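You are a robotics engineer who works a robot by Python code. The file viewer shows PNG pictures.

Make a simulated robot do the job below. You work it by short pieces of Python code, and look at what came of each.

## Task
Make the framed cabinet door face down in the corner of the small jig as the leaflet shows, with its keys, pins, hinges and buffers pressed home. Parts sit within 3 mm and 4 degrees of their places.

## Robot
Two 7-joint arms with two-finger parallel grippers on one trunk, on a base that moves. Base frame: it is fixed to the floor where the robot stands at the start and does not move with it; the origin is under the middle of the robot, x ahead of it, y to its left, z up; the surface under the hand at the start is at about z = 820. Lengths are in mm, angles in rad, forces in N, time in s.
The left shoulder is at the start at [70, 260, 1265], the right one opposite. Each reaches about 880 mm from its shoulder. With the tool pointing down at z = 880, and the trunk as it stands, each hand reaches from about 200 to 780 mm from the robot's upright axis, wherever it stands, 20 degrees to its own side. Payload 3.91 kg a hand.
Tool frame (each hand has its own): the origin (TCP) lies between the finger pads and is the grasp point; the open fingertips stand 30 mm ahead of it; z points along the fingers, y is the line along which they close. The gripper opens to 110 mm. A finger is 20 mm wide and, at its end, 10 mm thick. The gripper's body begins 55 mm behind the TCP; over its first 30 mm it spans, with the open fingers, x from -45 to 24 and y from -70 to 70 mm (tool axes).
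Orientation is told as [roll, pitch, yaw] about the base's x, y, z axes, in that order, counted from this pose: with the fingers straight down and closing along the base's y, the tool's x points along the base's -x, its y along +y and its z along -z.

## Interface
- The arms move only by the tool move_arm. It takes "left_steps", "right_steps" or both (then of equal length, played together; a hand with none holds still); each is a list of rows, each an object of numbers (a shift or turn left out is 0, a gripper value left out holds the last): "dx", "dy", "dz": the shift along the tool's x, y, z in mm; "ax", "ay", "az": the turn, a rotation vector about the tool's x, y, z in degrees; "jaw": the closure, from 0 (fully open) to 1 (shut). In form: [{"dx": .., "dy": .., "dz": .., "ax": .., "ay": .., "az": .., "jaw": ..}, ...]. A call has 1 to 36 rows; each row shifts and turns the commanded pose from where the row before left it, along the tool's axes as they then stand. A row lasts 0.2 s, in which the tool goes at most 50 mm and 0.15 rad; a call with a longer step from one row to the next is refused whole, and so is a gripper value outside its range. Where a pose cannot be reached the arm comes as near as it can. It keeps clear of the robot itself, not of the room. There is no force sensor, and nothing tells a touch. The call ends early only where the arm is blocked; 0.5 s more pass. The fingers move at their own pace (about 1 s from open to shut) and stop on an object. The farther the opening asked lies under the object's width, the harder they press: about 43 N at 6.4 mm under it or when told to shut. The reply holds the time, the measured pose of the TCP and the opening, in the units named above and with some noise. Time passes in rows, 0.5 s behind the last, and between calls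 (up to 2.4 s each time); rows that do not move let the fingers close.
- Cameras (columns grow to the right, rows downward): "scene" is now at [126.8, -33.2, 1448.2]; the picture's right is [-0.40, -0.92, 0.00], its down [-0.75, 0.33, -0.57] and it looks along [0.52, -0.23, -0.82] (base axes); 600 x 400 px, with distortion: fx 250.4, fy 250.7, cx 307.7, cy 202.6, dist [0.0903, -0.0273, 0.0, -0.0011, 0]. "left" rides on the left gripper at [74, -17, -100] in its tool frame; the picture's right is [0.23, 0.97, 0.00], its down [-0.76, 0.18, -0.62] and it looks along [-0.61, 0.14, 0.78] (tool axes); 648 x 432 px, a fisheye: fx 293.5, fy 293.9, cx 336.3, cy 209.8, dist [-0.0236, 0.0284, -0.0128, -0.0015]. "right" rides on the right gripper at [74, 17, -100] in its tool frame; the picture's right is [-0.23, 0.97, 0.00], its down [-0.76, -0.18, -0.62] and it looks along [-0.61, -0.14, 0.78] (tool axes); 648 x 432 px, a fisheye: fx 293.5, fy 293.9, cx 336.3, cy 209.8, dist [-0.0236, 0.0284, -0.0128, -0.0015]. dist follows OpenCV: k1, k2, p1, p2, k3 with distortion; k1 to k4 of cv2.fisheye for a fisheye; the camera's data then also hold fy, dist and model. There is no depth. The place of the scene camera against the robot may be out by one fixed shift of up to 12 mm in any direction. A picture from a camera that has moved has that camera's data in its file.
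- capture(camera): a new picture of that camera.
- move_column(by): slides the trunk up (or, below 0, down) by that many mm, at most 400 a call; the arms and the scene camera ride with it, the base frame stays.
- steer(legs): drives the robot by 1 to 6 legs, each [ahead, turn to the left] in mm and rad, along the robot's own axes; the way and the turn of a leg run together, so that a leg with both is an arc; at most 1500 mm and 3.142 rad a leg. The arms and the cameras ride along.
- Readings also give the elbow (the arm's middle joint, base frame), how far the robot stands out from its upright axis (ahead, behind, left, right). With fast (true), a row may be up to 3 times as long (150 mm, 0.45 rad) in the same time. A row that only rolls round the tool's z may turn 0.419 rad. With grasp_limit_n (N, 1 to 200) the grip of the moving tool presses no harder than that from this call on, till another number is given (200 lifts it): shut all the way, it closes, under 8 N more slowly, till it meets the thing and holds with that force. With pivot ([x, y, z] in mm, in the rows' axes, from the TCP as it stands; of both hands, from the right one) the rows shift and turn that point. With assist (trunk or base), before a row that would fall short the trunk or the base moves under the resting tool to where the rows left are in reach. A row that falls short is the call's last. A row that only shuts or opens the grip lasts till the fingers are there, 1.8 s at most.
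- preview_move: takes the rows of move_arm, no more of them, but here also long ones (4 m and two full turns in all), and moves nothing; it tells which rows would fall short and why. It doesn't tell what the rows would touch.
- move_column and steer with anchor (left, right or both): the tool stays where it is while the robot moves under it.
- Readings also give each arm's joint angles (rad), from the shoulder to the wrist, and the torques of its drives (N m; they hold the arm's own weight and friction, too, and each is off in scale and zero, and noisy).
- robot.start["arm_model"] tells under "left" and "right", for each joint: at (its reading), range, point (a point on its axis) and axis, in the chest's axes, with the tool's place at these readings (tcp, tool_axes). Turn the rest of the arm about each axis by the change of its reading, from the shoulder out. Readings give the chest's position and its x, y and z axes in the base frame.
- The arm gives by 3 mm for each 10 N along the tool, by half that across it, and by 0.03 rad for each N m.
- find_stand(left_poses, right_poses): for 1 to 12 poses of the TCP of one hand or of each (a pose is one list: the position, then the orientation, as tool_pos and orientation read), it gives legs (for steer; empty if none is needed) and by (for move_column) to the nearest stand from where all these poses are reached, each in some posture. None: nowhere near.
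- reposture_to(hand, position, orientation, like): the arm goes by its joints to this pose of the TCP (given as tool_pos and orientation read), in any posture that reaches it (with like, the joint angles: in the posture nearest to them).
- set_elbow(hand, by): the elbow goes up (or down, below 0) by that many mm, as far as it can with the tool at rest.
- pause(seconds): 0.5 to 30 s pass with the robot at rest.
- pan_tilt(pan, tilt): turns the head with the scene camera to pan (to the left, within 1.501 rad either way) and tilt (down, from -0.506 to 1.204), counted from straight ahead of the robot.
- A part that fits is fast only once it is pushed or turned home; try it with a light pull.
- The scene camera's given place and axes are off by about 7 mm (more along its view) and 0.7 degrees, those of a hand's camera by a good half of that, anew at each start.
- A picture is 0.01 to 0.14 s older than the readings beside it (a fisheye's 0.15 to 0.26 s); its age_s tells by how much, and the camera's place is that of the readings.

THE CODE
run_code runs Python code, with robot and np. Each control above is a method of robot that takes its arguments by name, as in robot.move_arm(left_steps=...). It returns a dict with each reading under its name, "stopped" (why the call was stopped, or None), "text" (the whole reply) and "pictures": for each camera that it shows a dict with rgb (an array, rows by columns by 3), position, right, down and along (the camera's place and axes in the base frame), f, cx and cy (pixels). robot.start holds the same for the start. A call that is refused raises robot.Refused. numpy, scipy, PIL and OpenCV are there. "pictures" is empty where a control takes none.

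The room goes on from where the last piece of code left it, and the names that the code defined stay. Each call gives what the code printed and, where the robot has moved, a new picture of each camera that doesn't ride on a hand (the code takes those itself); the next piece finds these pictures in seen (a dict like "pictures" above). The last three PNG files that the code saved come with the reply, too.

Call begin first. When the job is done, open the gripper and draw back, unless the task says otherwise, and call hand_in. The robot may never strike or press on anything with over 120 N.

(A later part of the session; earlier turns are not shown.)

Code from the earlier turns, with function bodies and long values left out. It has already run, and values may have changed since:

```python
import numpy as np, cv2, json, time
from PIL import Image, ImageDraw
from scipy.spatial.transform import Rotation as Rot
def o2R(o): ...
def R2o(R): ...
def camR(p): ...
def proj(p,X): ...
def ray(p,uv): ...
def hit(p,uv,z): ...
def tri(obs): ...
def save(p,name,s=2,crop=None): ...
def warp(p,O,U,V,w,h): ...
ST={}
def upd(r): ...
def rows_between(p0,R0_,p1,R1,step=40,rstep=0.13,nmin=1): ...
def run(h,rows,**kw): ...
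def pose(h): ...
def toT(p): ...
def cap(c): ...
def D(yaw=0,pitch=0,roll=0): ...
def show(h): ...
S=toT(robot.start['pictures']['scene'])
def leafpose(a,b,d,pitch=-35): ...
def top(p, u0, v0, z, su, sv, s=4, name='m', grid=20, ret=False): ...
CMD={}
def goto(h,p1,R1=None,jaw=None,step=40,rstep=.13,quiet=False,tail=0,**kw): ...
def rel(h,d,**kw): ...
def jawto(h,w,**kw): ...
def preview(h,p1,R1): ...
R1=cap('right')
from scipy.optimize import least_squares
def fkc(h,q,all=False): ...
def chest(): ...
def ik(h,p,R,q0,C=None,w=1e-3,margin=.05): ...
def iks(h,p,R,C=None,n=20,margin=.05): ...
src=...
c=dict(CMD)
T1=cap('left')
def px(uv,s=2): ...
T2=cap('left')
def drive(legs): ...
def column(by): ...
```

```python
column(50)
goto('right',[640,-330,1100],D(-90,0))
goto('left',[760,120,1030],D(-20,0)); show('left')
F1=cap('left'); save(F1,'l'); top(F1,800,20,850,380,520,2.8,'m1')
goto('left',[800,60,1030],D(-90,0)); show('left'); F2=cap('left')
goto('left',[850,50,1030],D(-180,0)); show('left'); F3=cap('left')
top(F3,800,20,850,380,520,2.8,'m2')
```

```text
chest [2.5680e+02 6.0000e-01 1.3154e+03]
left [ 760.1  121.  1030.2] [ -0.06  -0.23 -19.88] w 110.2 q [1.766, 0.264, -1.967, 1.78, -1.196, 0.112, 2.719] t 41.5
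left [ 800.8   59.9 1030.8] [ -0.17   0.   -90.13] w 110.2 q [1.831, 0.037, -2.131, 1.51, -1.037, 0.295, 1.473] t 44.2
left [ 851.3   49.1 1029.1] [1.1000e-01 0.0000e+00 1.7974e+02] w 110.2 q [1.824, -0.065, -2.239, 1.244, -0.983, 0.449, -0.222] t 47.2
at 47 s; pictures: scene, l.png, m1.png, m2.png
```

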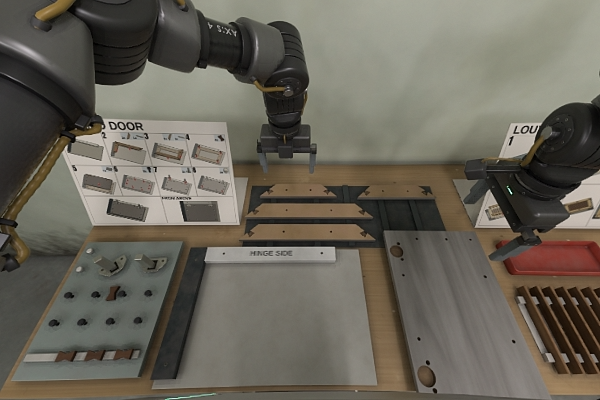

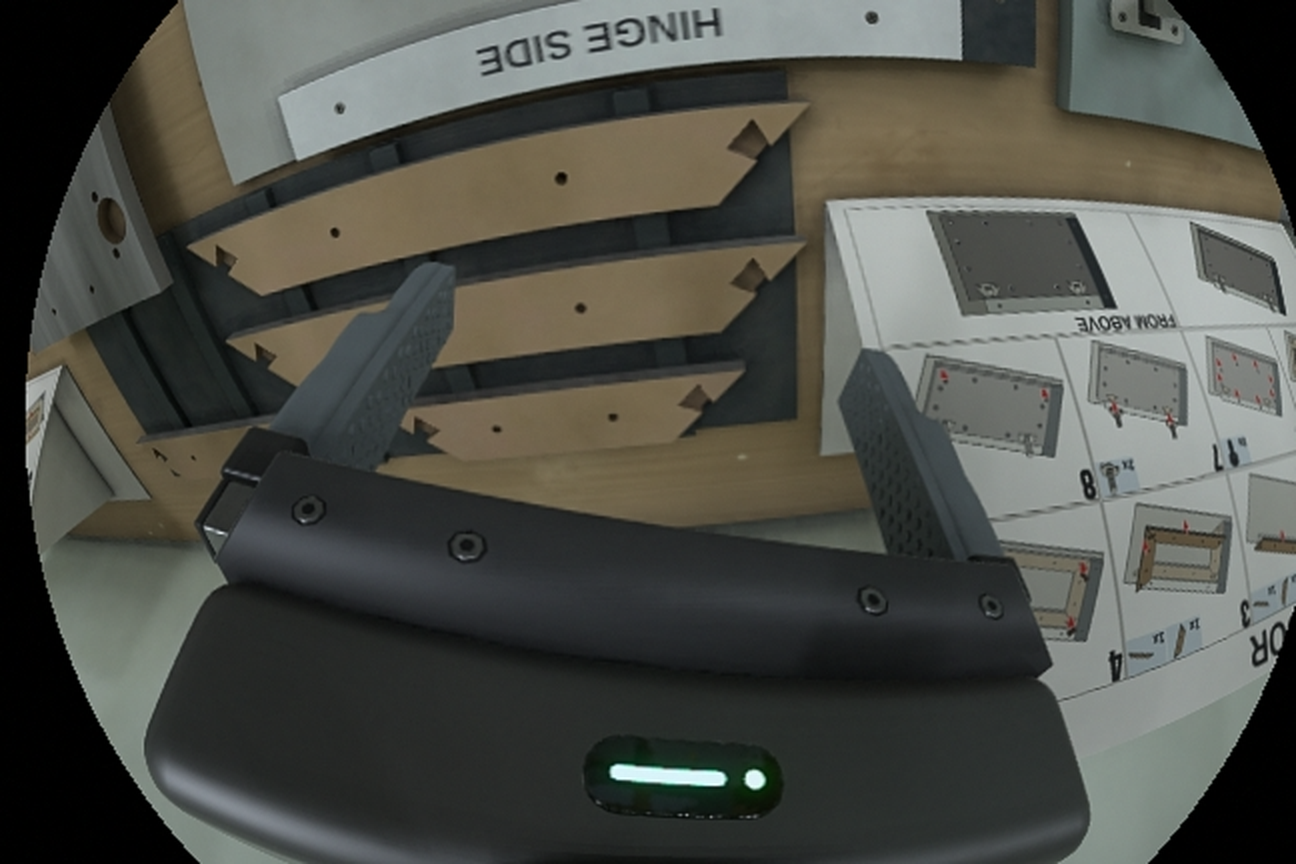

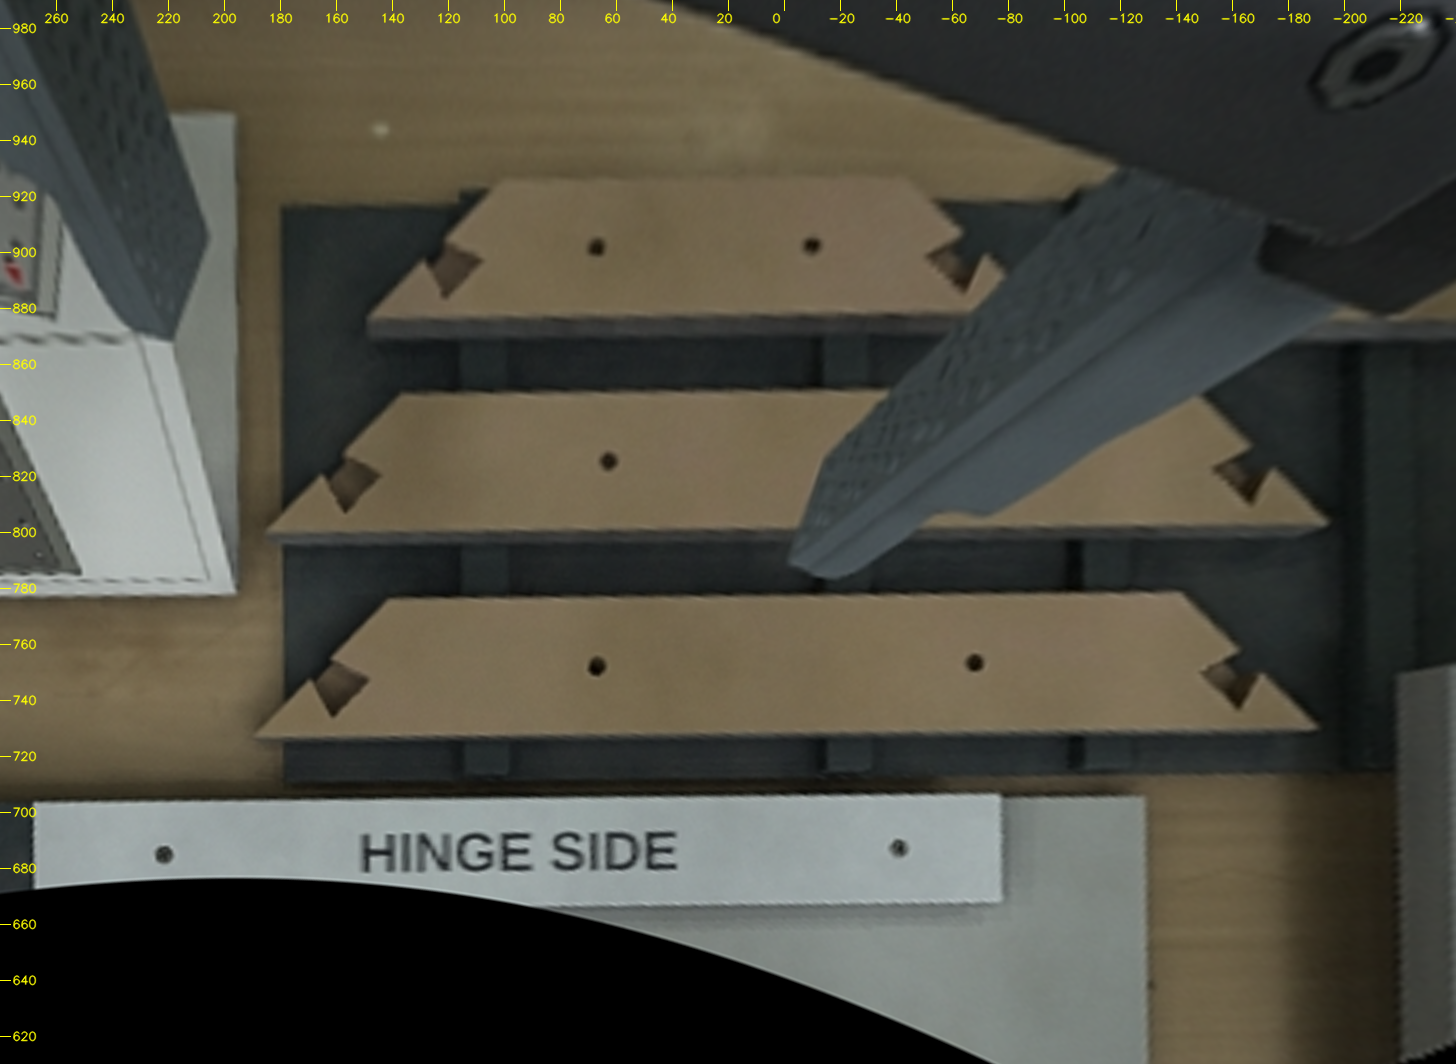

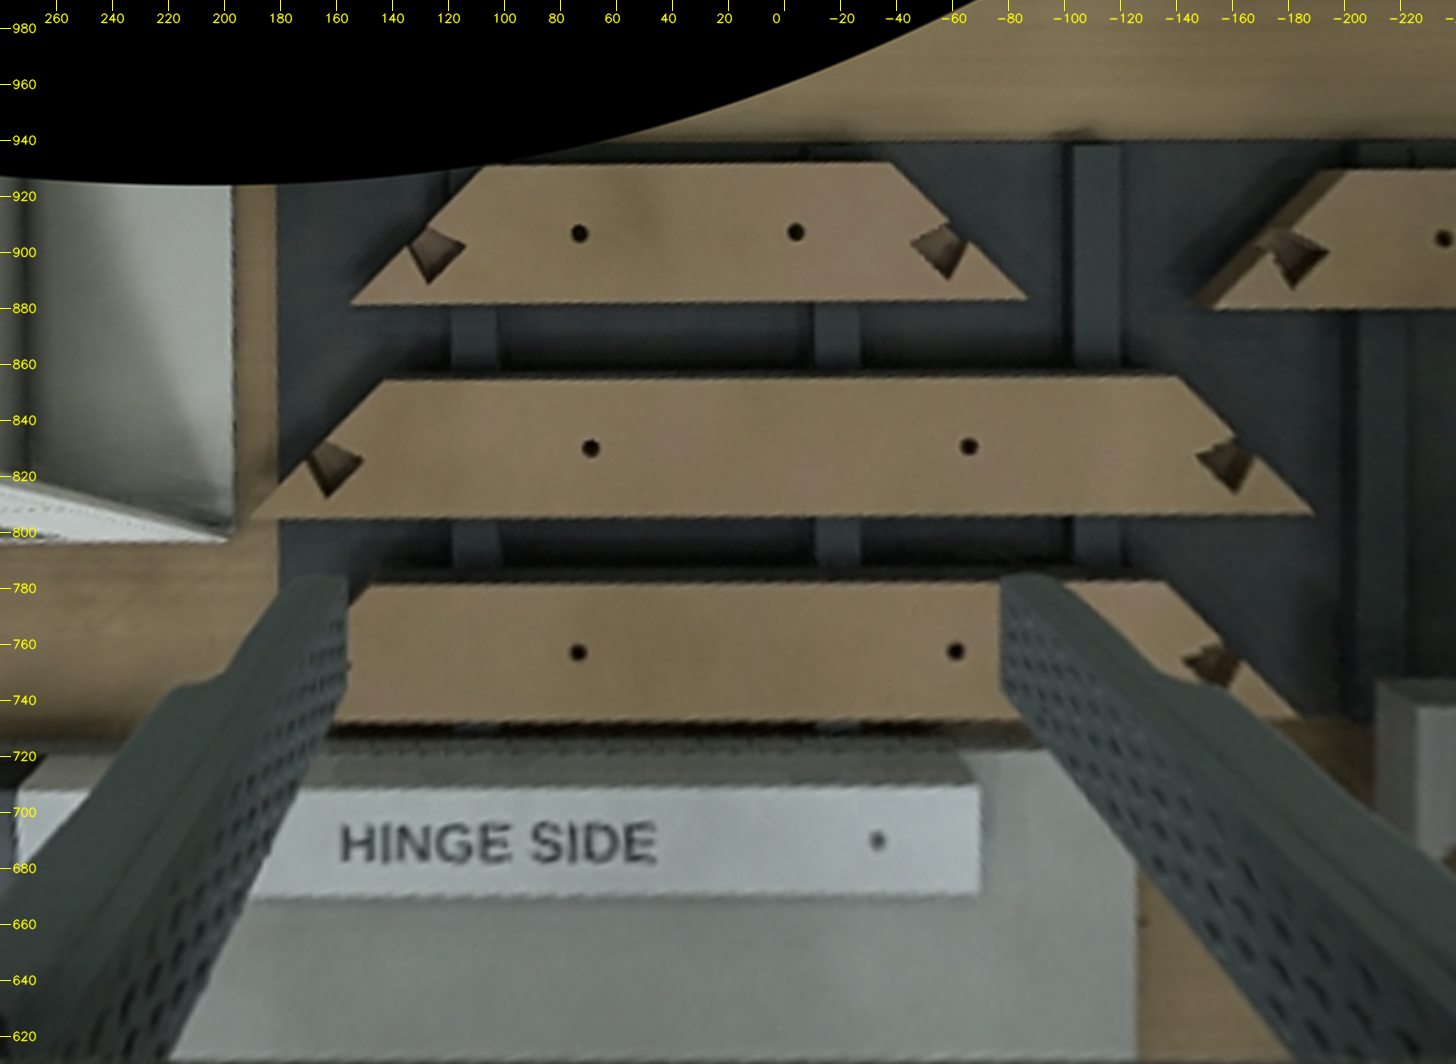

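```python
def cap(c):
    p=toT(robot.capture(camera=c)['pictures'][c])
    if c!='scene':
        p['tp'],p['tR']=pose(c); p['hand']=c; p['cmd']=CMD.get(c); p['q']=np.array(ST[c+'_joint angles']); p['chest']=chest(); p['w']=ST[c+'_grip_width']
        p['raw']={k:p[k].copy() for k in('position','right','down','along')}
    return p
VL=[]
def shot(h,lst,p,R):
    goto(h,p,R,tail=2); lst.append(cap(h))
for p,R in [([850,50,1030],D(-180)),([850,20,940],D(-180)),([800,0,930],D(-200)),([780,30,960],D(-180,-20)),([830,30,960],D(-180,15)),
            ([820,-20,960],D(-240)),([820,-10,990],D(-270)),([800,20,935],D(-270)),([800,40,960],D(-210,0,15)),([800,40,960],D(-150,0,-15)),
            ([800,60,935],D(-120)),([820,80,940],D(-90)),([780,60,1000],D(-90,15)),([800,50,935],D(-50)),([790,40,940],D(-10)),([760,60,970],D(-20,-20)),([720,100,930],D(-30))]:
    try: shot('left',VL,p,R)
    except RuntimeError as e: print(e)
show('left'); print(len(VL))
```

```text
OFF [ 0.9 -3.2  2.1] 0.3
left [720.   98.6 931.4] [ -0.4   -0.23 -29.97] w 110.2 q [1.504, 0.227, -1.923, 1.765, -1.213, -0.133, 2.566] t 75.2
17
at 75 s; pictures: scene
```

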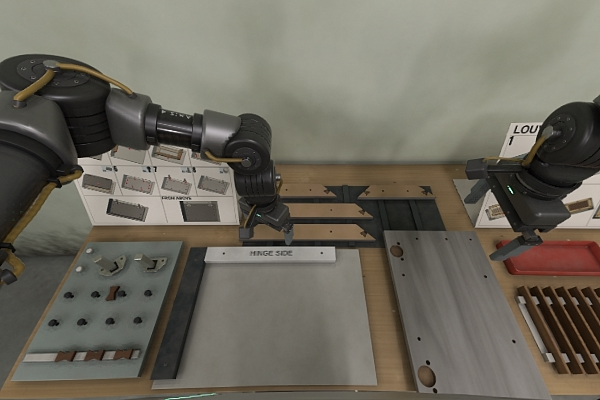

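```python
goto('left',[680,200,1020],D(-60)); goto('left',[600,420,1060],D(-90))
VR=[]
for p,R in [([780,-120,1030],D(-90)),([850,-60,1030],D(-180)),([850,-20,940],D(-180)),([800,0,930],D(-200)),([780,-30,960],D(-180,-20)),([830,-30,960],D(-180,15)),
            ([820,-40,960],D(-240)),([820,-60,990],D(-270)),([800,-20,935],D(-270)),([800,-40,960],D(-210,0,15)),([800,-40,960],D(-150,0,-15)),
            ([800,40,935],D(-120)),([820,40,940],D(-90)),([780,0,1000],D(-90,15)),([800,-10,935],D(-50)),([790,-20,945],D(-30)),([760,-40,970],D(-40,-20)),
            ([700,-200,1020],D(-90)),([680,-300,1000],D(-120)),([660,-340,1060],D(-180)),([560,-340,980],D(-180))]:
    try: shot('right',VR,p,R)
    except RuntimeError as e: print(e)
show('right'); print(len(VR))
top(VR[-2],560,-340,860,480,400,2.5,'m1')
```

```text
OFF [-0.4 -3.  -1.3] 0.4
OFF [-2.8 -0.4  1.2] 0.2
right [ 561.6 -340.4  978.9] [-1.1000e-01  2.3000e-01  1.7997e+02] w 110.0 q [1.799, 0.927, -2.365, 2.501, -1.065, -0.387, -0.148] t 115.6
21
at 116 s; pictures: scene, m1.png
```

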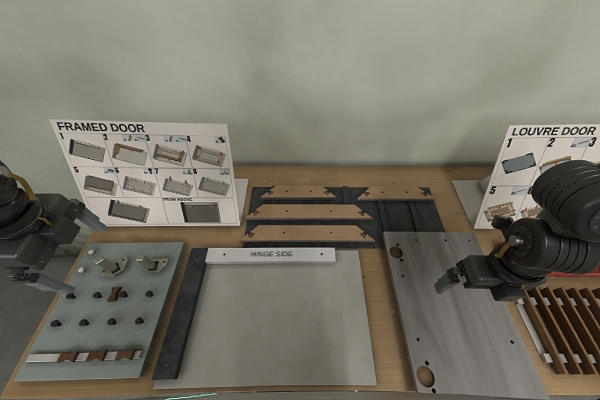

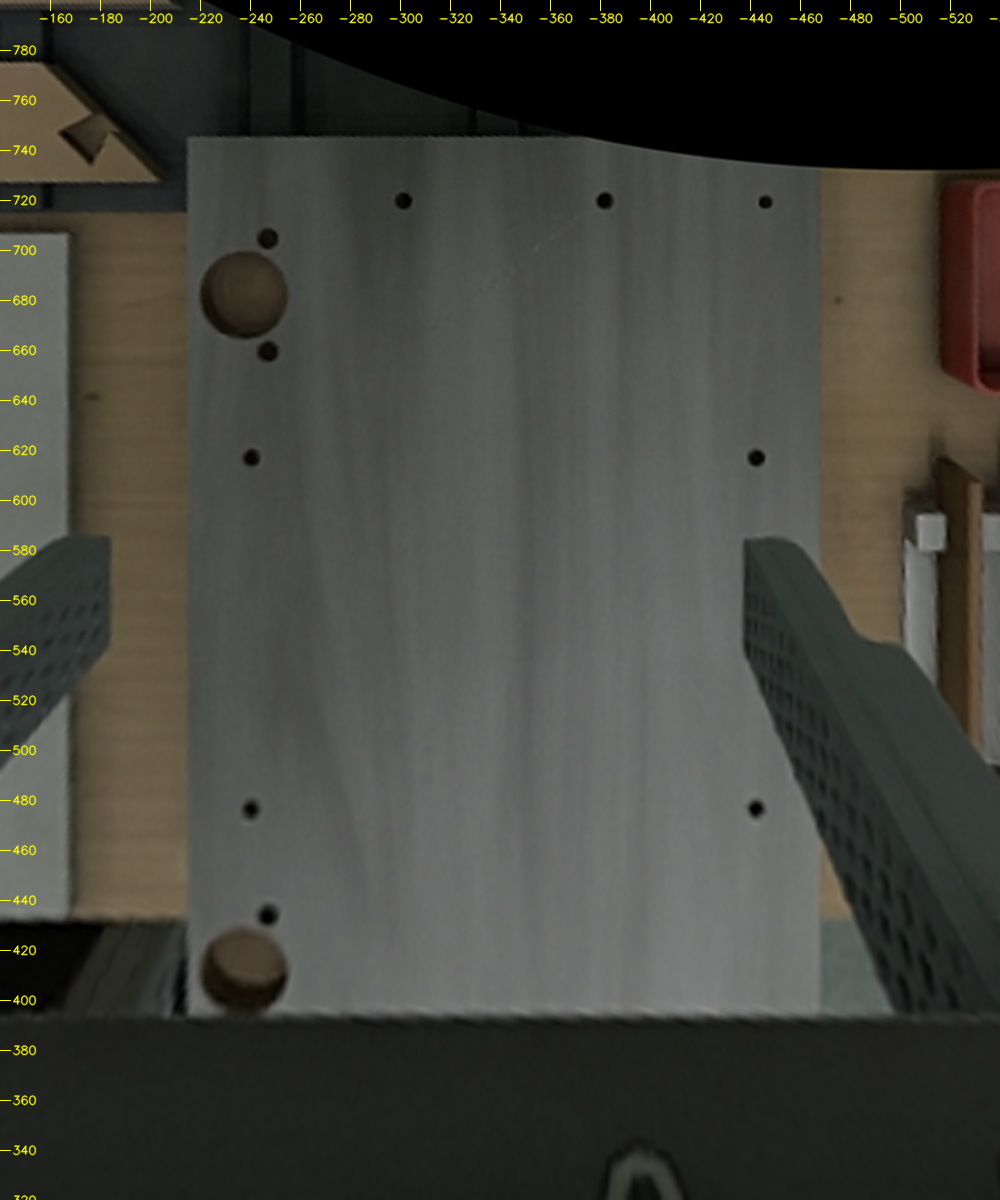

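```python
lib6 = r'''
MASKP={'left':[[(0,215),(115,215),(135,205),(175,153),(192,150),(207,127),(231,128),(231,170),(193,235),(440,272),(414,198),(430,170),(447,172),(460,204),(475,207),(504,275),(648,275),(648,432),(0,432)]],
       'right':[[(0,280),(140,275),(160,262),(187,210),(200,200),(218,173),(233,173),(247,202),(223,277),(468,238),(432,170),(432,128),(455,128),(474,153),(490,153),(530,220),(648,220),(648,432),(0,432)]]}
MASK={}
for h in MASKP:
    m=np.zeros((432,648),np.uint8); cv2.fillPoly(m,[np.array(a) for a in MASKP[h]],1); 
    yy,xx=np.mgrid[:432,:648]; m[np.hypot(xx-336,yy-210)>312]=1; m[:2]=1; MASK[h]=m
def patch(p,X,half,s=4):
    n=int(2*half*s)+1
    jj,ii=np.meshgrid(np.arange(n),np.arange(n))
    P=np.stack([X[0]+half-ii/s,X[1]+half-jj/s,np.full(ii.shape,X[2])],-1)
    uv=proj(p,P).astype(np.float32)
    im=cv2.remap(p['rgb'].astype(np.float32),uv[...,0],uv[...,1],cv2.INTER_CUBIC)
    m=cv2.remap(MASK[p['hand']],uv[...,0],uv[...,1],cv2.INTER_NEAREST,borderValue=1) if 'hand' in p else np.zeros((n,n),np.uint8)
    return im,m,P
def findhole(p,X,r=3.2,sr=10,s=4,usemask=True,minc=.25):
    X=np.array(X,float); half=sr+r+4
    im,m,P=patch(p,X,half,s); g=im.mean(2)
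    if not usemask: m=m*0
    k=int((r+3.5)*s); yy,xx=np.mgrid[-k:k+1,-k:k+1]; rr=np.hypot(xx,yy)/s
    kd=(rr<r*.85).astype(np.float32);kd/=kd.sum(); ka=((rr>r+1.5)&(rr<r+3.5)).astype(np.float32);ka/=ka.sum()
    d=cv2.filter2D(g,-1,kd);a=cv2.filter2D(g,-1,ka);sd=np.sqrt(np.maximum(cv2.filter2D(g*g,-1,ka)-a*a,0))
    sc=(a-d-2*sd)/(a+1); sc[cv2.filter2D(m.astype(np.float32),-1,ka)>1e-3]=-9; sc[m>0]=-9
    sc[np.hypot(P[...,0]-X[0],P[...,1]-X[1])>sr]=-9
    i,j=np.unravel_index(np.argmax(sc),sc.shape)
    if sc[i,j]<minc: return None
    c=P[i,j]
    for it in range(3):
        R_=np.hypot(P[...,0]-c[0],P[...,1]-c[1])
        w=np.clip(((a[i,j]-g)/(a[i,j]-d[i,j])-.2)/.5,0,1)*(R_<r+2)
        c=(P*w[...,None]).sum((0,1))/w.sum()
    return proj(p,c),c,np.sqrt(w.sum()/np.pi)/s
'''
open('lib6.py','w').write(lib6); exec(lib6)
H0={'a0':[755,70,850],'a1':[755,-65,850],'b0':[828,66,850],'b1':[828,-69,850],'c0':[905,70,850],'c1':[905,-7,850],'d0':[903,-239,850],'d1':[903,-316,850],
    'f0':[687,224,850],'f1':[688,-37,850],'p0':[720,-301,860],'p1':[720,-382,860],'p2':[719,-446,860],'p3':[617,-240,860],'p4':[617,-442,860],'p5':[477,-240,860],'p6':[477,-442,860],
    'p7':[380,-301,860],'p8':[380,-382,860],'p9':[380,-446,860]}
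VIEWS=VL+VR
def detect_all(H,sr):
    obs=[]
    for i,p in enumerate(VIEWS):
        for k,X in H.items():
            d=np.array(X)-p['position']
            if np.hypot(d[0],d[1])>-d[2]*1.25: continue
            f=findhole(p,X,sr=sr)
            if f: obs.append((i,k,f[0]))
    return obs
obs=detect_all(H0,11); print(len(obs))
for k in H0:
    o=[(VIEWS[i],uv) for i,kk,uv in obs if kk==k]
    if len(o)>1: X,res=tri(o); print(k,len(o),X.round(1),np.abs(res).max())
```

```text
208
a0 30 [753.8  69.  846.1] 10.5
a1 28 [753.6 -68.3 845.3] 7.8
b0 32 [827.8  63.7 845.8] 7.9
b1 25 [827.8 -73.4 844.8] 7.2
c0 19 [905.7  67.7 845.9] 6.2
c1 22 [906.3 -10.5 845.5] 6.6
d0 3 [ 902.6 -247.4  840.2] 2.6
f0 4 [684.2 224.7 846. ] 4.6
f1 24 [685.6 -39.1 847. ] 7.2
p0 5 [ 717.6 -302.8  865.4] 3.2
p1 2 [ 717.9 -381.2  868.9] 2.3
p3 4 [ 617.9 -244.4  869.3] 2.0
p4 3 [ 618.3 -440.3  868.1] 1.6
p5 4 [ 482.3 -244.3  870.2] 1.8
at 116 s; pictures: none, as the robot has not moved
```

```python
import scipy.sparse as sp
# nominal mounts
NOM={}
for h,V in(('left',VL),('right',VR)):
    t=np.array([p['tR'].T@(p['raw']['position']-p['tp']) for p in V])
    Rs=Rot.from_matrix([p['tR'].T@camR(p['raw']).T for p in V])
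    NOM[h]=(t.mean(0),Rs.mean().as_matrix()); print(h,t.mean(0).round(2),t.std(0).round(2),((Rs.mean().inv()*Rs).as_rotvec().std(0)*1000).round(2))
def toolsrc(p,src):
    h=p['hand']
    if src=='tool': return p['tp'],p['tR']
    if src=='cmd': return p['cmd']
    if src=='cam':
        R=camR(p['raw']).T@NOM[h][1].T; return p['raw']['position']-R@NOM[h][0],R
    if src=='fk':
        a,b=fkc(h,p['q']); return p['chest'][0]+p['chest'][1]@a,p['chest'][1]@b
    L=[toolsrc(p,s) for s in src]
    return np.mean([l[0] for l in L],0),Rot.from_matrix([l[1] for l in L]).mean().as_matrix()
def setcam(p,tp,tR,HE):
    q=dict(p); q['position']=tp+tR@HE[0]; M=(tR@HE[1]).T; q['right'],q['down'],q['along']=M; return q
def BA(obs,H,src,sp_=1.0,sr_=.003,HE0=None):
    keys=sorted({k for i,k,uv in obs if sum(kk==k for _,kk,_ in obs)>1}); obs=[o for o in obs if o[1] in keys]
    nv=len(VIEWS); TS=[toolsrc(p,src) for p in VIEWS]
    byv=[[(keys.index(k),uv) for i,k,uv in obs if i==j] for j in range(nv)]
    def unpack(x):
        HE={h:(NOM[h][0]+x[6*a:6*a+3],NOM[h][1]@Rot.from_rotvec(x[6*a+3:6*a+6]/200).as_matrix()) for a,h in enumerate(('left','right'))}
        return HE,x[12:12+6*nv].reshape(nv,6),x[12+6*nv:].reshape(-1,3)
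    def f(x):
        HE,dv,X=unpack(x); out=[]
        for j,p in enumerate(VIEWS):
            if byv[j]:
                q=setcam(p,TS[j][0]+dv[j,:3],Rot.from_rotvec(dv[j,3:]/200).as_matrix()@TS[j][1],HE[p['hand']])
                out.append(((proj(q,X[[a for a,b in byv[j]]])-np.array([b for a,b in byv[j]]))/.2).ravel())
        return np.r_[np.concatenate(out),(dv[:,:3]/sp_).ravel(),(dv[:,3:]/200/sr_).ravel(),x[:12]/5]
    x0=np.r_[np.zeros(12+6*nv),np.array([H[k] for k in keys],float).ravel()]
    s=least_squares(f,x0,loss='soft_l1',f_scale=2,max_nfev=25)
    HE,dv,X=unpack(s.x); r=s.fun[:2*len(obs)]*.2
    cov=np.linalg.inv(s.jac.T@s.jac)
    print(src,'cost',round(s.cost,1),'px rms',r.std().round(2),'med',np.median(abs(r)).round(2),'dv',dv[:,:3].std(0).round(2),(dv[:,3:].std(0)*5).round(2),'\n  HE',s.x[:12].round(2),'\n  sd',np.sqrt(np.diag(cov))[:12].round(2))
    return HE,dv,dict(zip(keys,X))
for src in('tool','cam','cmd','fk',('tool','cam'),('tool','cam','cmd')):
    HE,dv,H1=BA(obs,H0,src)
for k in H1: print(k,H1[k].round(1))
```

```text
left [  73.61  -17.58 -100.46] [0.95 1.16 0.88] [1.4  2.18 1.55]
right [  73.79   17.02 -100.91] [1.01 0.85 0.75] [1.05 1.21 1.27]
tool cost 52.5 px rms 0.06 med 0.04 dv [0.61 0.64 0.64] [0.92 0.88 2.42] 
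  HE [ 4.21  4.26 -4.23 -1.05 -0.83  0.59  1.96  2.85 -1.87 -0.34  0.77  0.34] 
  sd [0.41 0.4  1.1  0.22 0.3  0.32 0.35 0.35 1.09 0.2  0.29 0.3 ]
cam cost 62.3 px rms 0.06 med 0.04 dv [0.76 0.79 0.74] [0.85 0.96 2.52] 
  HE [ 4.14  4.24 -3.95 -1.05 -0.87  0.6   2.15  2.57 -1.63 -0.3   0.81  0.35] 
  sd [0.41 0.4  1.1  0.22 0.3  0.32 0.35 0.36 1.09 0.2  0.29 0.3 ]
cmd cost 62.8 px rms 0.06 med 0.04 dv [0.69 0.64 0.71] [1.38 1.65 2.11] 
  HE [ 4.2   4.52 -4.65 -0.88 -0.94  0.75  1.98  2.81 -2.55 -0.28  0.45  0.53] 
  sd [0.41 0.4  1.14 0.22 0.31 0.33 0.35 0.36 1.14 0.21 0.29 0.3 ]
fk cost 64.3 px rms 0.06 med 0.04 dv [0.76 0.81 0.88] [0.83 1.   2.23] 
  HE [ 4.06  4.57 -4.47 -1.01 -0.93  0.77  1.82  2.65 -1.83 -0.42  0.58  0.57] 
  sd [0.41 0.4  1.12 0.22 0.3  0.32 0.36 0.36 1.12 0.2  0.29 0.3 ]
('tool', 'cam') cost 47.7 px rms 0.06 med 0.04 dv [0.58 0.59 0.59] [0.78 0.82 2.36] 
  HE [ 4.18  4.26 -4.1  -1.05 -0.85  0.6   2.05  2.71 -1.76 -0.32  0.79  0.35] 
  sd [0.4  0.4  1.08 0.22 0.3  0.31 0.35 0.35 1.07 0.2  0.28 0.29]
('tool', 'cam', 'cmd') cost 42.5 px rms 0.05 med 0.04 dv [0.53 0.48 0.56] [0.73 0.94 2.09] 
  HE [ 4.19  4.35 -4.29 -0.99 -0.88  0.66  2.02  2.75 -2.02 -0.31  0.67  0.41] 
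  sd [0.4  0.39 1.08 0.22 0.3  0.32 0.34 0.35 1.08 0.2  0.28 0.29]
a0 [752.7  68.7 844.2]
a1 [752.7 -71.  844. ]
b0 [828.5  63.8 844.2]
b1 [828.5 -76.  844. ]
c0 [907.8  67.7 844.2]
c1 [908.  -12.2 844.2]
d0 [ 904.4 -251.1  844.4]
f0 [684.  228.4 846.5]
f1 [684.2 -41.1 846.4]
p0 [ 720.1 -306.   865.3]
p1 [ 720.1 -386.   865.1]
p3 [ 617.9 -245.5  865.6]
p4 [ 617.8 -446.2  865.6]
p5 [ 478.5 -245.4  865.9]
at 116 s; pictures: none, as the robot has not moved
```

```python
obs=detect_all({**H0,**{k:v for k,v in H1.items()}},11)
def calib(p,src=None):
    if src is None: src=('tool','cam','cmd') if p.get('cmd') is not None else ('tool','cam')
    tp,tR=toolsrc(p,src); q=setcam(p,tp,tR,HE[p['hand']]); q['T']=(tp,tR); return q
cap0=cap
def cap(c,src=None):
    p=cap0(c)
    return p if c=='scene' else calib(p,src)
VC=[]
for j,p in enumerate(VIEWS):
    tp,tR=toolsrc(p,('tool','cam','cmd')); tp=tp+dv[j,:3]; tR=Rot.from_rotvec(dv[j,3:]/200).as_matrix()@tR
    q=setcam(p,tp,tR,HE[p['hand']]); q['T']=(tp,tR); VC.append(q)
def draw(p,pts,s=4,crop=None,name='m',lines=None,ret=False):
    crop=crop or (0,0,p['rgb'].shape[1],p['rgb'].shape[0])
    im=np.array(Image.fromarray(np.ascontiguousarray(p['rgb'][crop[1]:crop[3],crop[0]:crop[2]])).resize((int((crop[2]-crop[0])*s),int((crop[3]-crop[1])*s)),Image.BICUBIC))
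    f=lambda X:(proj(p,X)-crop[:2]+.5)*s-.5
    for X in pts: cv2.drawMarker(im,tuple(np.round(f(np.array(X,float))).astype(int)),(255,0,0),0,9,1)
    for L in lines or []:
        L=np.array(L,float); L=np.concatenate([np.linspace(L[i],L[i+1],12) for i in range(len(L)-1)])
        cv2.polylines(im,[np.round(f(L)*16).astype(np.int32)],False,(0,255,0),1,cv2.LINE_AA,4)
    if name: save(im,name,1)
    if ret: return im
def toolcam(p): return setcam(p,np.zeros(3),np.eye(3),HE[p['hand']])
fl=[[[x,sy*55,z] for x,z in((10,-40),(10,30),(-10,30),(-10,-40))] for sy in(-1,1)]+[[[10,sy*55,30],[10,sy*65,30],[10,sy*65,0]] for sy in(-1,1)]
draw(toolcam(VC[0]),[],4,(130,100,530,300),'m1',fl); draw(toolcam(VC[18]),[],4,(130,100,530,300),'m2',fl)
```

```text
at 116 s; pictures: m1.png, m2.png
```

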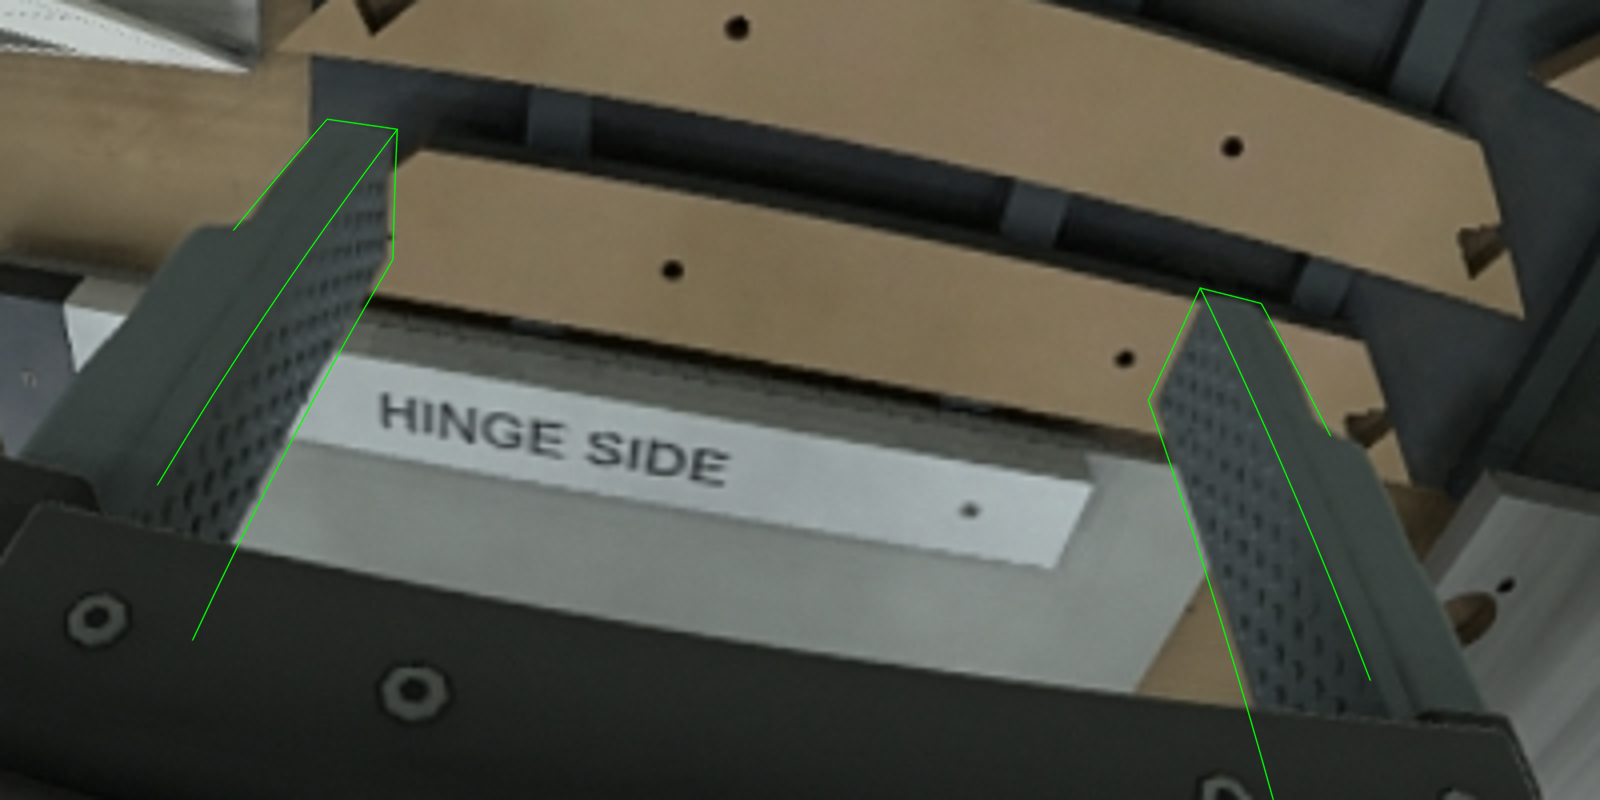

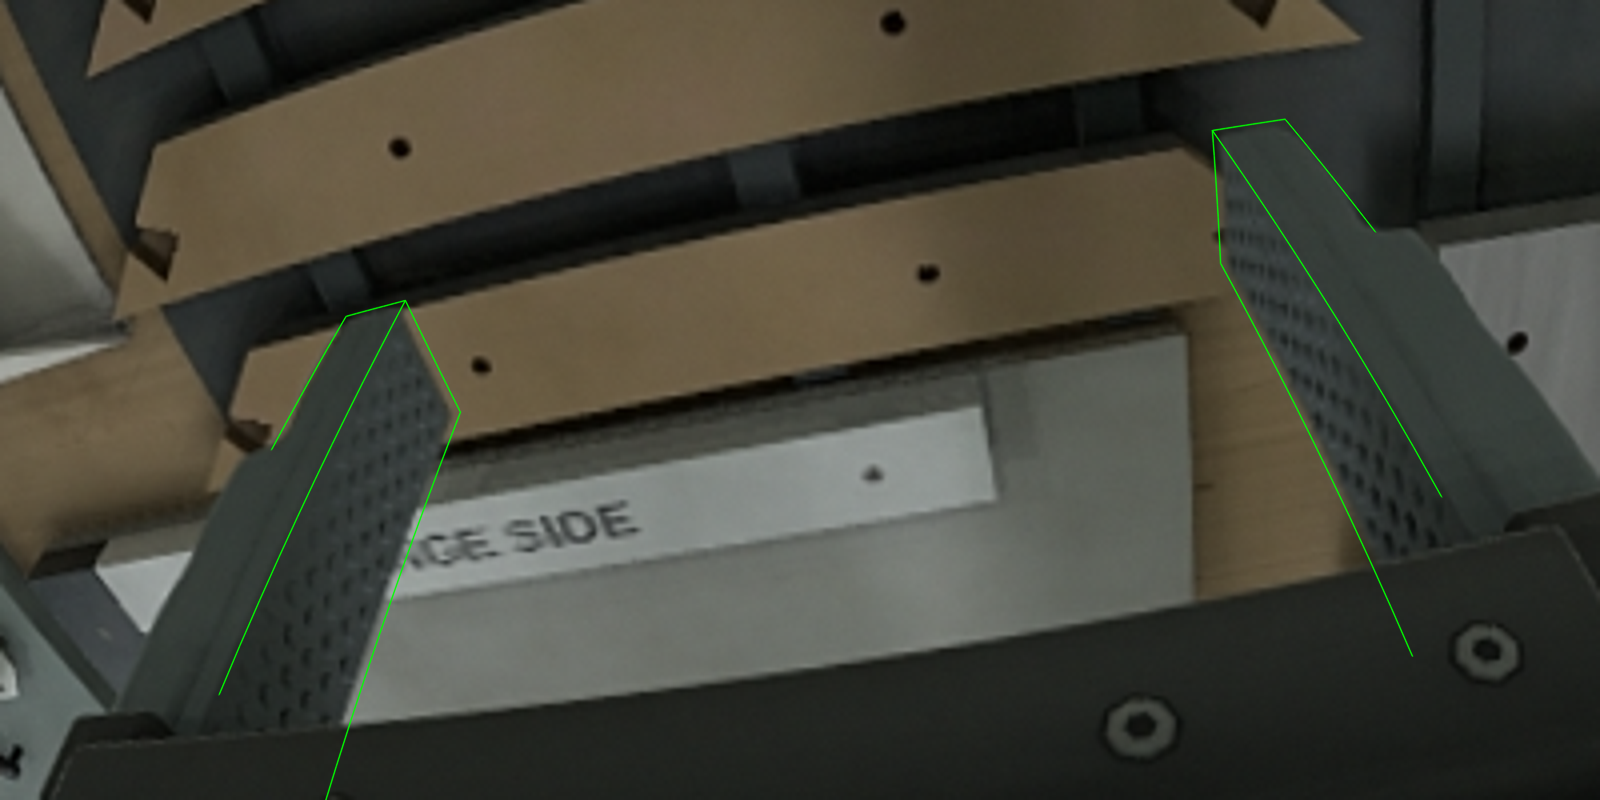

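```python
LM={k:H1[k] for k in H1}
def refine(p,marks,sr=3,r=3.2,verbose=True,sp_=.55,sr_=(.001,.001,.0022)):
    o=[]
    for k,X in marks.items():
        d=np.array(X)-p['position']
        if np.hypot(d[0],d[1])>-d[2]*1.3: continue
        f=findhole(p,X,sr=sr,r=r)
        if f: o.append((k,np.array(X),f[0]))
    if not o:
        if verbose: print('no marks')
        return p
    tp,tR=p['T']; X=np.array([a[1] for a in o]); uv=np.array([a[2] for a in o])
    def mk(x):
        T=(tp+x[:3],Rot.from_rotvec(x[3:]).as_matrix()@tR); q=setcam(p,T[0],T[1],HE[p['hand']]); q['T']=T; return q
    s=least_squares(lambda x:np.r_[((proj(mk(x),X)-uv)/.15).ravel(),x[:3]/sp_,x[3:]/np.array(sr_)],np.zeros(6),x_scale=[1,1,1,.005,.005,.005],loss='soft_l1',f_scale=2)
    if verbose: print('refine',[a[0] for a in o],s.x[:3].round(2),(s.x[3:]*1e3).round(1),'res',np.abs(s.fun[:2*len(o)]*.15).max().round(2))
    return mk(s.x)
def side(p,axis,val,c,z0,sw,sz,s=6,name='m',flip=False,ret=False,grid=10):
    w=int(sw*s);h=int(sz*s); sg=-1 if not flip else 1
    O=[val,c-sg*sw/2,z0+sz/2] if axis=='u' else [c-sg*sw/2,val,z0+sz/2]
    U=[0,sg/s,0] if axis=='u' else [sg/s,0,0]
    im=warp(p,O,U,[0,0,-1/s],w,h).copy()
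    for z in np.arange(np.ceil((z0-sz/2)/5)*5,z0+sz/2,5):
        y=int(round((z0+sz/2-z)*s)); cv2.line(im,(0,y),(14,y),(255,255,0),1); cv2.putText(im,str(int(z)),(16,y+4),0,.4,(255,255,0),1,cv2.LINE_AA)
    for v in np.arange(np.ceil((c-sw/2)/grid)*grid,c+sw/2,grid):
        x=int(round((v-(c-sg*sw/2))*sg*s)); cv2.line(im,(x,0),(x,10),(255,255,0),1); cv2.putText(im,str(int(v)),(x-12,22),0,.4,(255,255,0),1,cv2.LINE_AA)
    if name: save(im,name,1)
    if ret: return im
JL=[]
for p,R in [([600,200,1050],D(-90)),([640,170,1040],D(-180)),([640,200,950],D(-180)),([580,160,950],D(-270)),([560,200,930],D(-300,-10))]:
    try: shot('left',JL,p,R)
    except RuntimeError as e: print(e)
JL=[refine(p,LM) for p in JL]
top(JL[1],550,100,846.5,400,520,2.8,'m1')
save(JL[-1],'l')
```

```text
OFF [-0.9 -3.5 -0.6] 0.0
refine ['c0', 'f0', 'f1'] [ 0.21  0.13 -0.65] [ 0.6 -0.1  1.7] res 0.14
refine ['a0', 'a1', 'b1', 'f0', 'f1'] [ 0.17  0.45 -0.25] [0.5 0.3 2.1] res 0.13
refine ['a0', 'f0', 'f1'] [ 0.83 -0.46 -0.69] [ 0.  -0.1 -0.3] res 0.11
no marks
no marks
at 128 s; pictures: scene, m1.png, l.png
```

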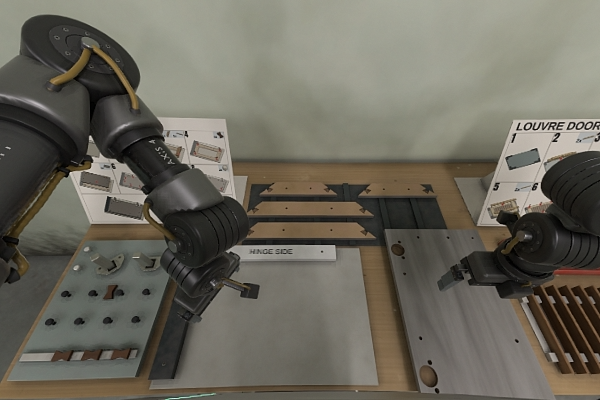

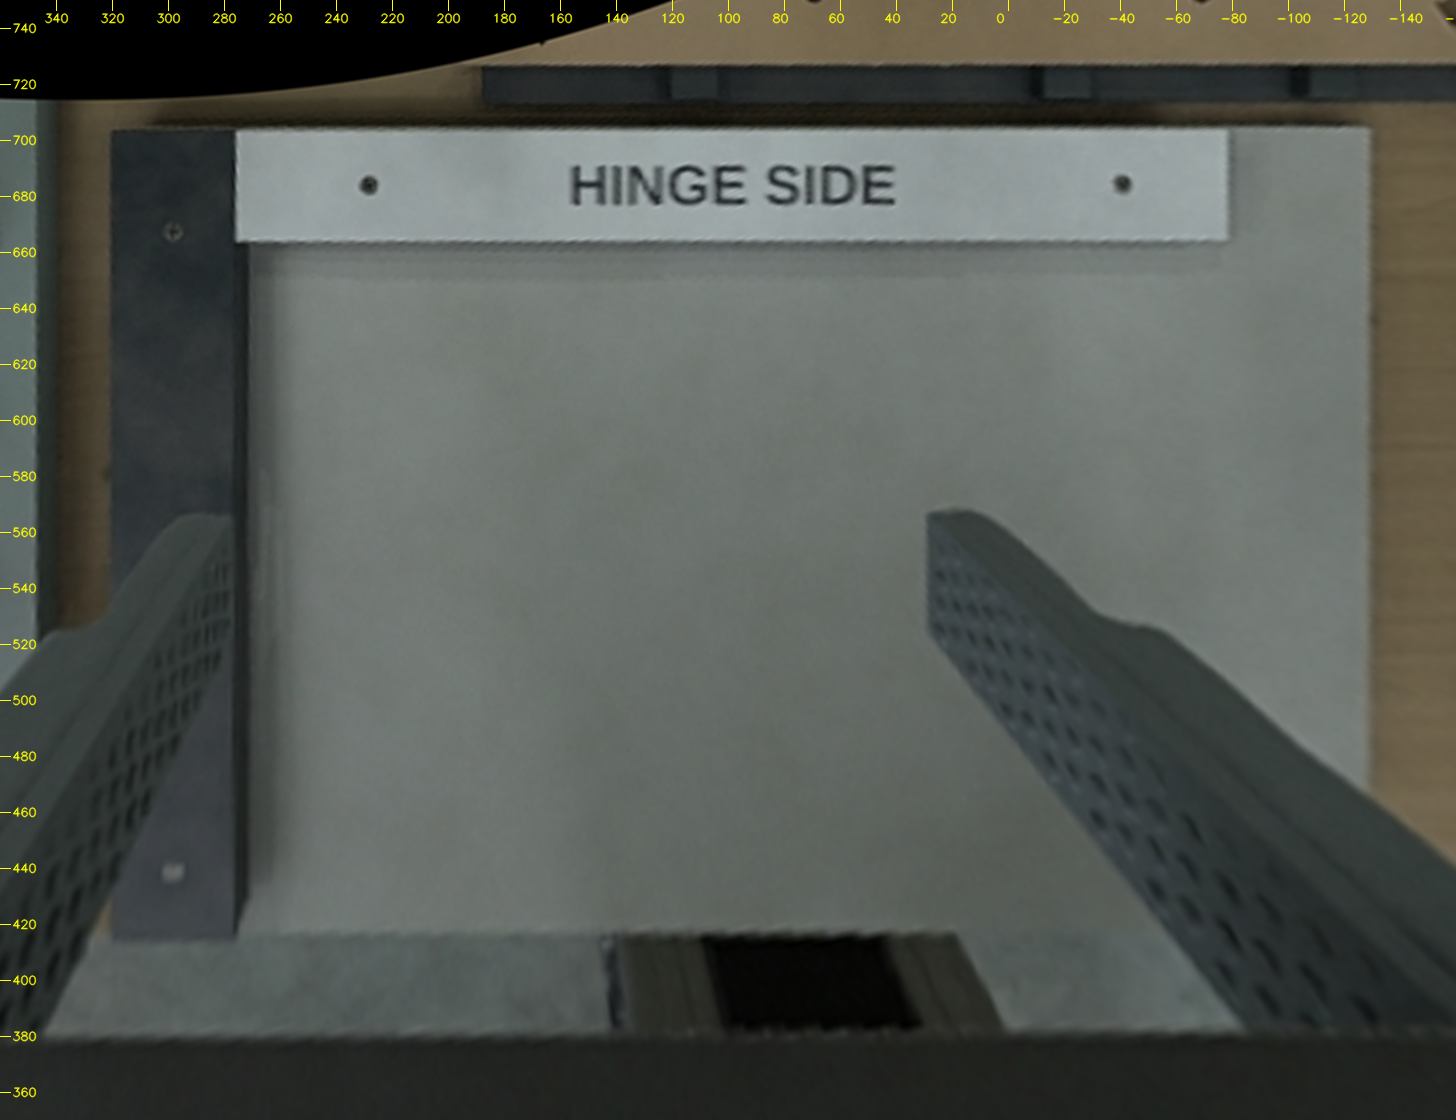

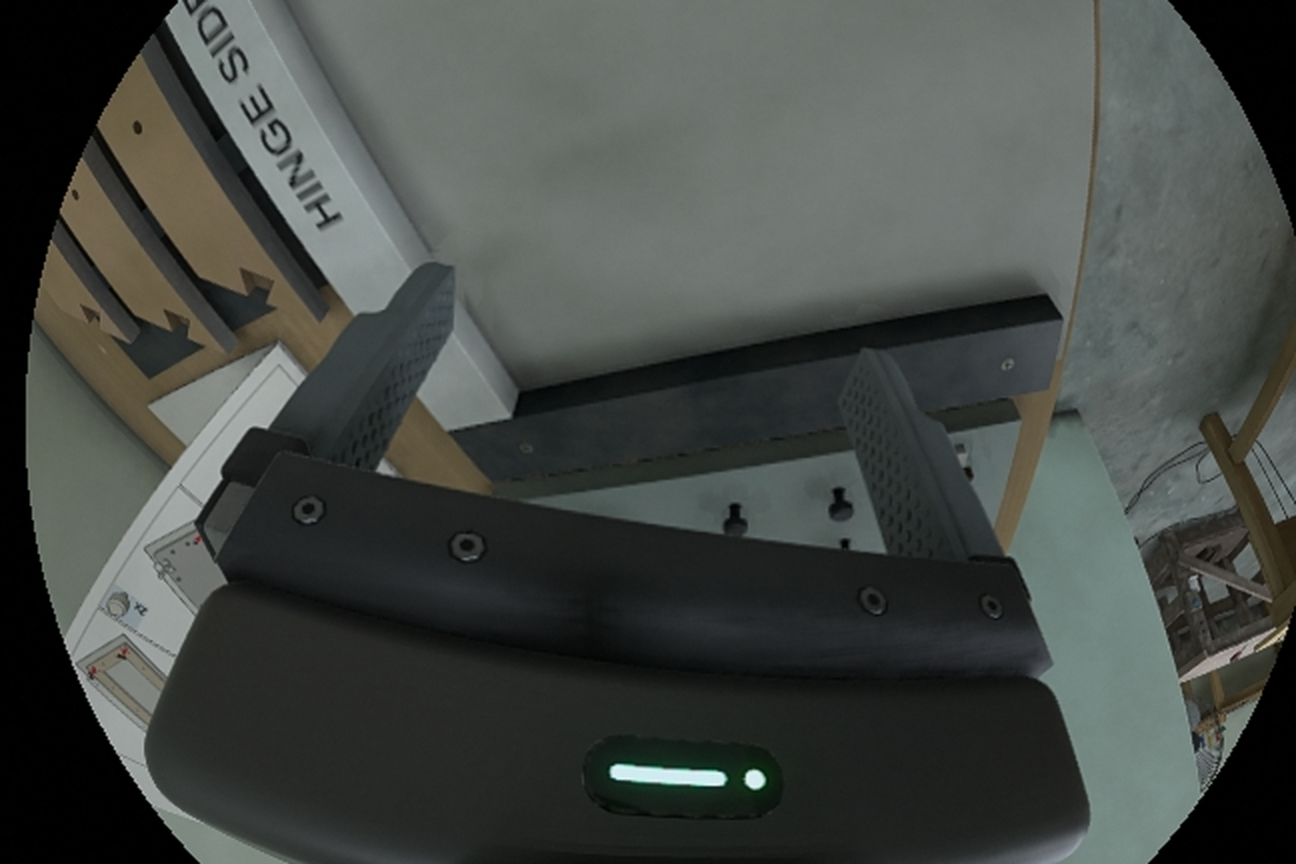

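```python
a=side(JL[-1],'v',276,540,835,280,50,5,None,ret=True,grid=20)
b=side(JL[-1],'u',664.2,140,835,280,50,5,None,ret=True,grid=20)
c=side(JL[-1],'u',727.7,100,835,280,50,5,None,ret=True,grid=20)
d=side(VC[16],'u',882.8,50,835,280,50,5,None,ret=True,grid=20)
save(np.vstack([a,b,c,d]),'m1',1)
goto('left',[560,200,1000],D(-240)); goto('left',[560,100,1000],D(-150))
shot('left',JL,[560,-80,900],D(-90,-40))
JL[-1]=refine(JL[-1],LM)
save(np.rot90(JL[-1]['rgb'],2),'l')
side(JL[-1],'v',-220.5,550,845,440,90,3.4,'m2',grid=20)
```

```text
MSG left hand out of reach, approached as far as the arm can: row 8 (row 8: joint 3, 4 at its end (1 is at the shoulder); short by 8.0 mm and 0.122 rad)
Traceback (most recent call last):
  File "code21", line 7, in <module>
    goto('left',[560,200,1000],D(-240)); goto('left',[560,100,1000],D(-150))
    ~~~~^^^^^^^^^^^^^^^^^^^^^^^^^^^^^^^
RuntimeError: short/blocked at [559.6 198.9 984.6] (wanted [ 560.  200. 1000.])
at 130 s; pictures: scene, m1.png
```

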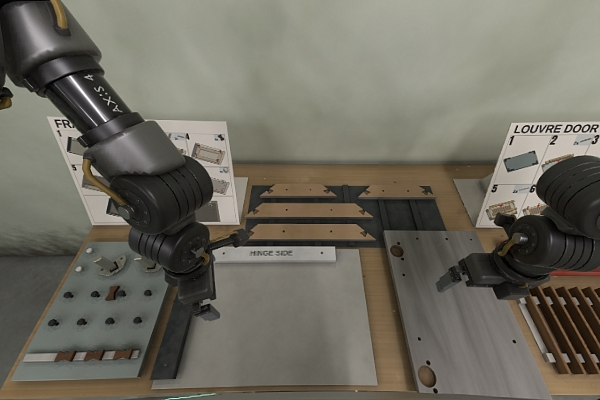

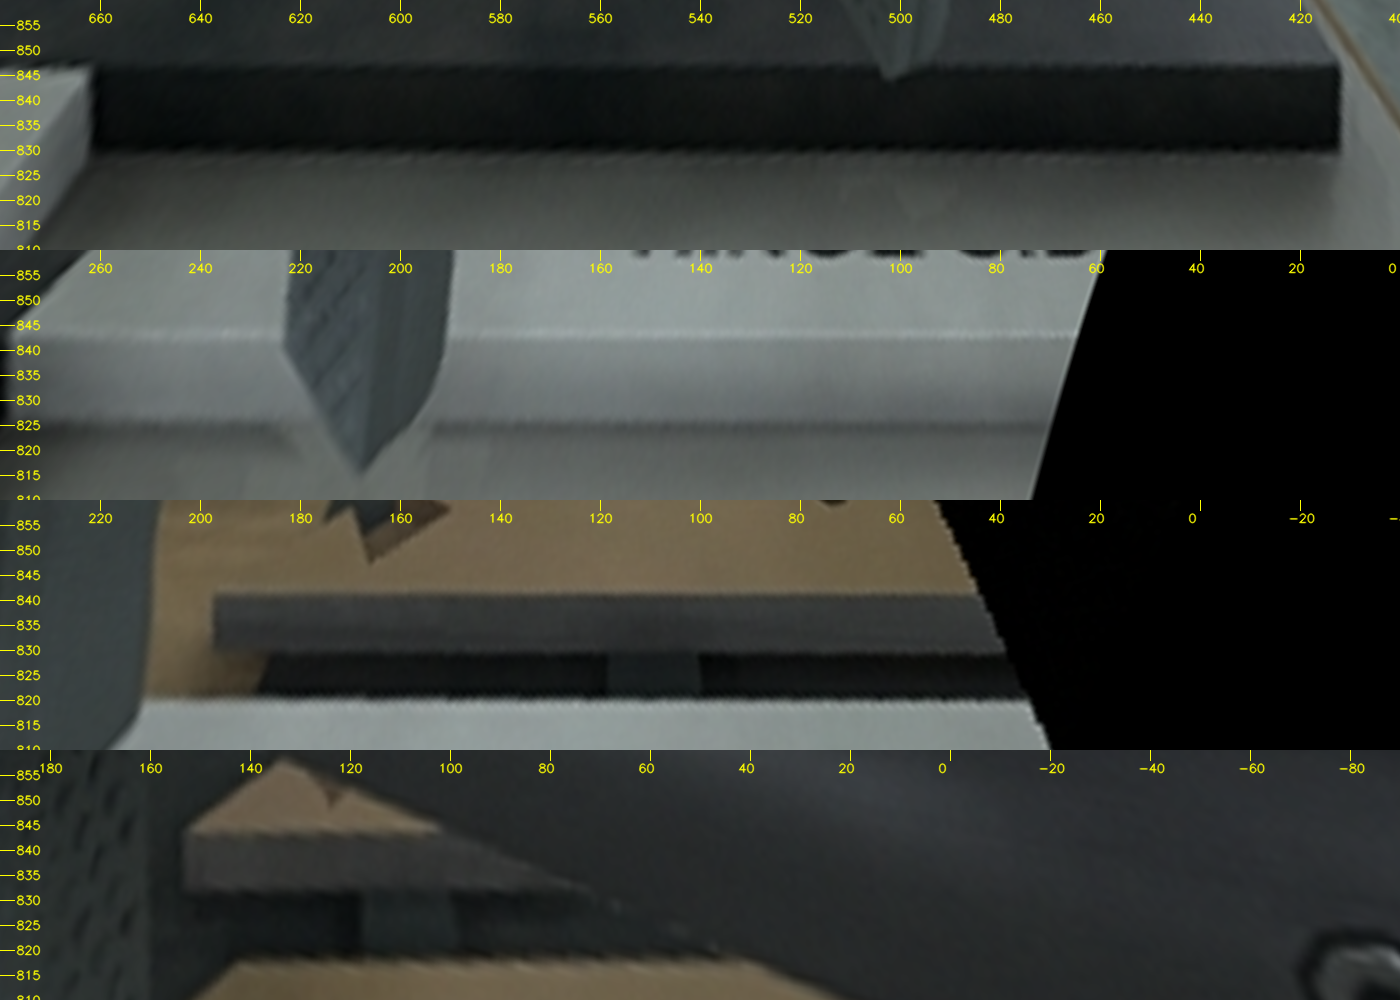

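```python
goto('left',[630,150,980],D(-200)); goto('left',[630,50,980],D(-130))
print(preview('left',[560,-80,900],D(-90,-40)))
shot('left',JL,[560,-80,900],D(-90,-40))
JL[-1]=refine(JL[-1],LM); show('left')
save(np.rot90(JL[-1]['rgb'],2),'l')
side(JL[-1],'v',-220.5,550,845,440,90,3.4,'m2',grid=20)
```

```text
OFF [ 3.4 -1.9  1.8] 0.2
every row is in reach
OFF [ 2.8 -1.8  1.1] 0.5
no marks
left [562.8 -81.8 901.1] [  0.4  -39.71 -90.07] w 110.2 q [1.155, 0.19, -1.958, 2.012, -0.49, -0.586, 1.358] t 137.1
at 137 s; pictures: scene, l.png, m2.png
```

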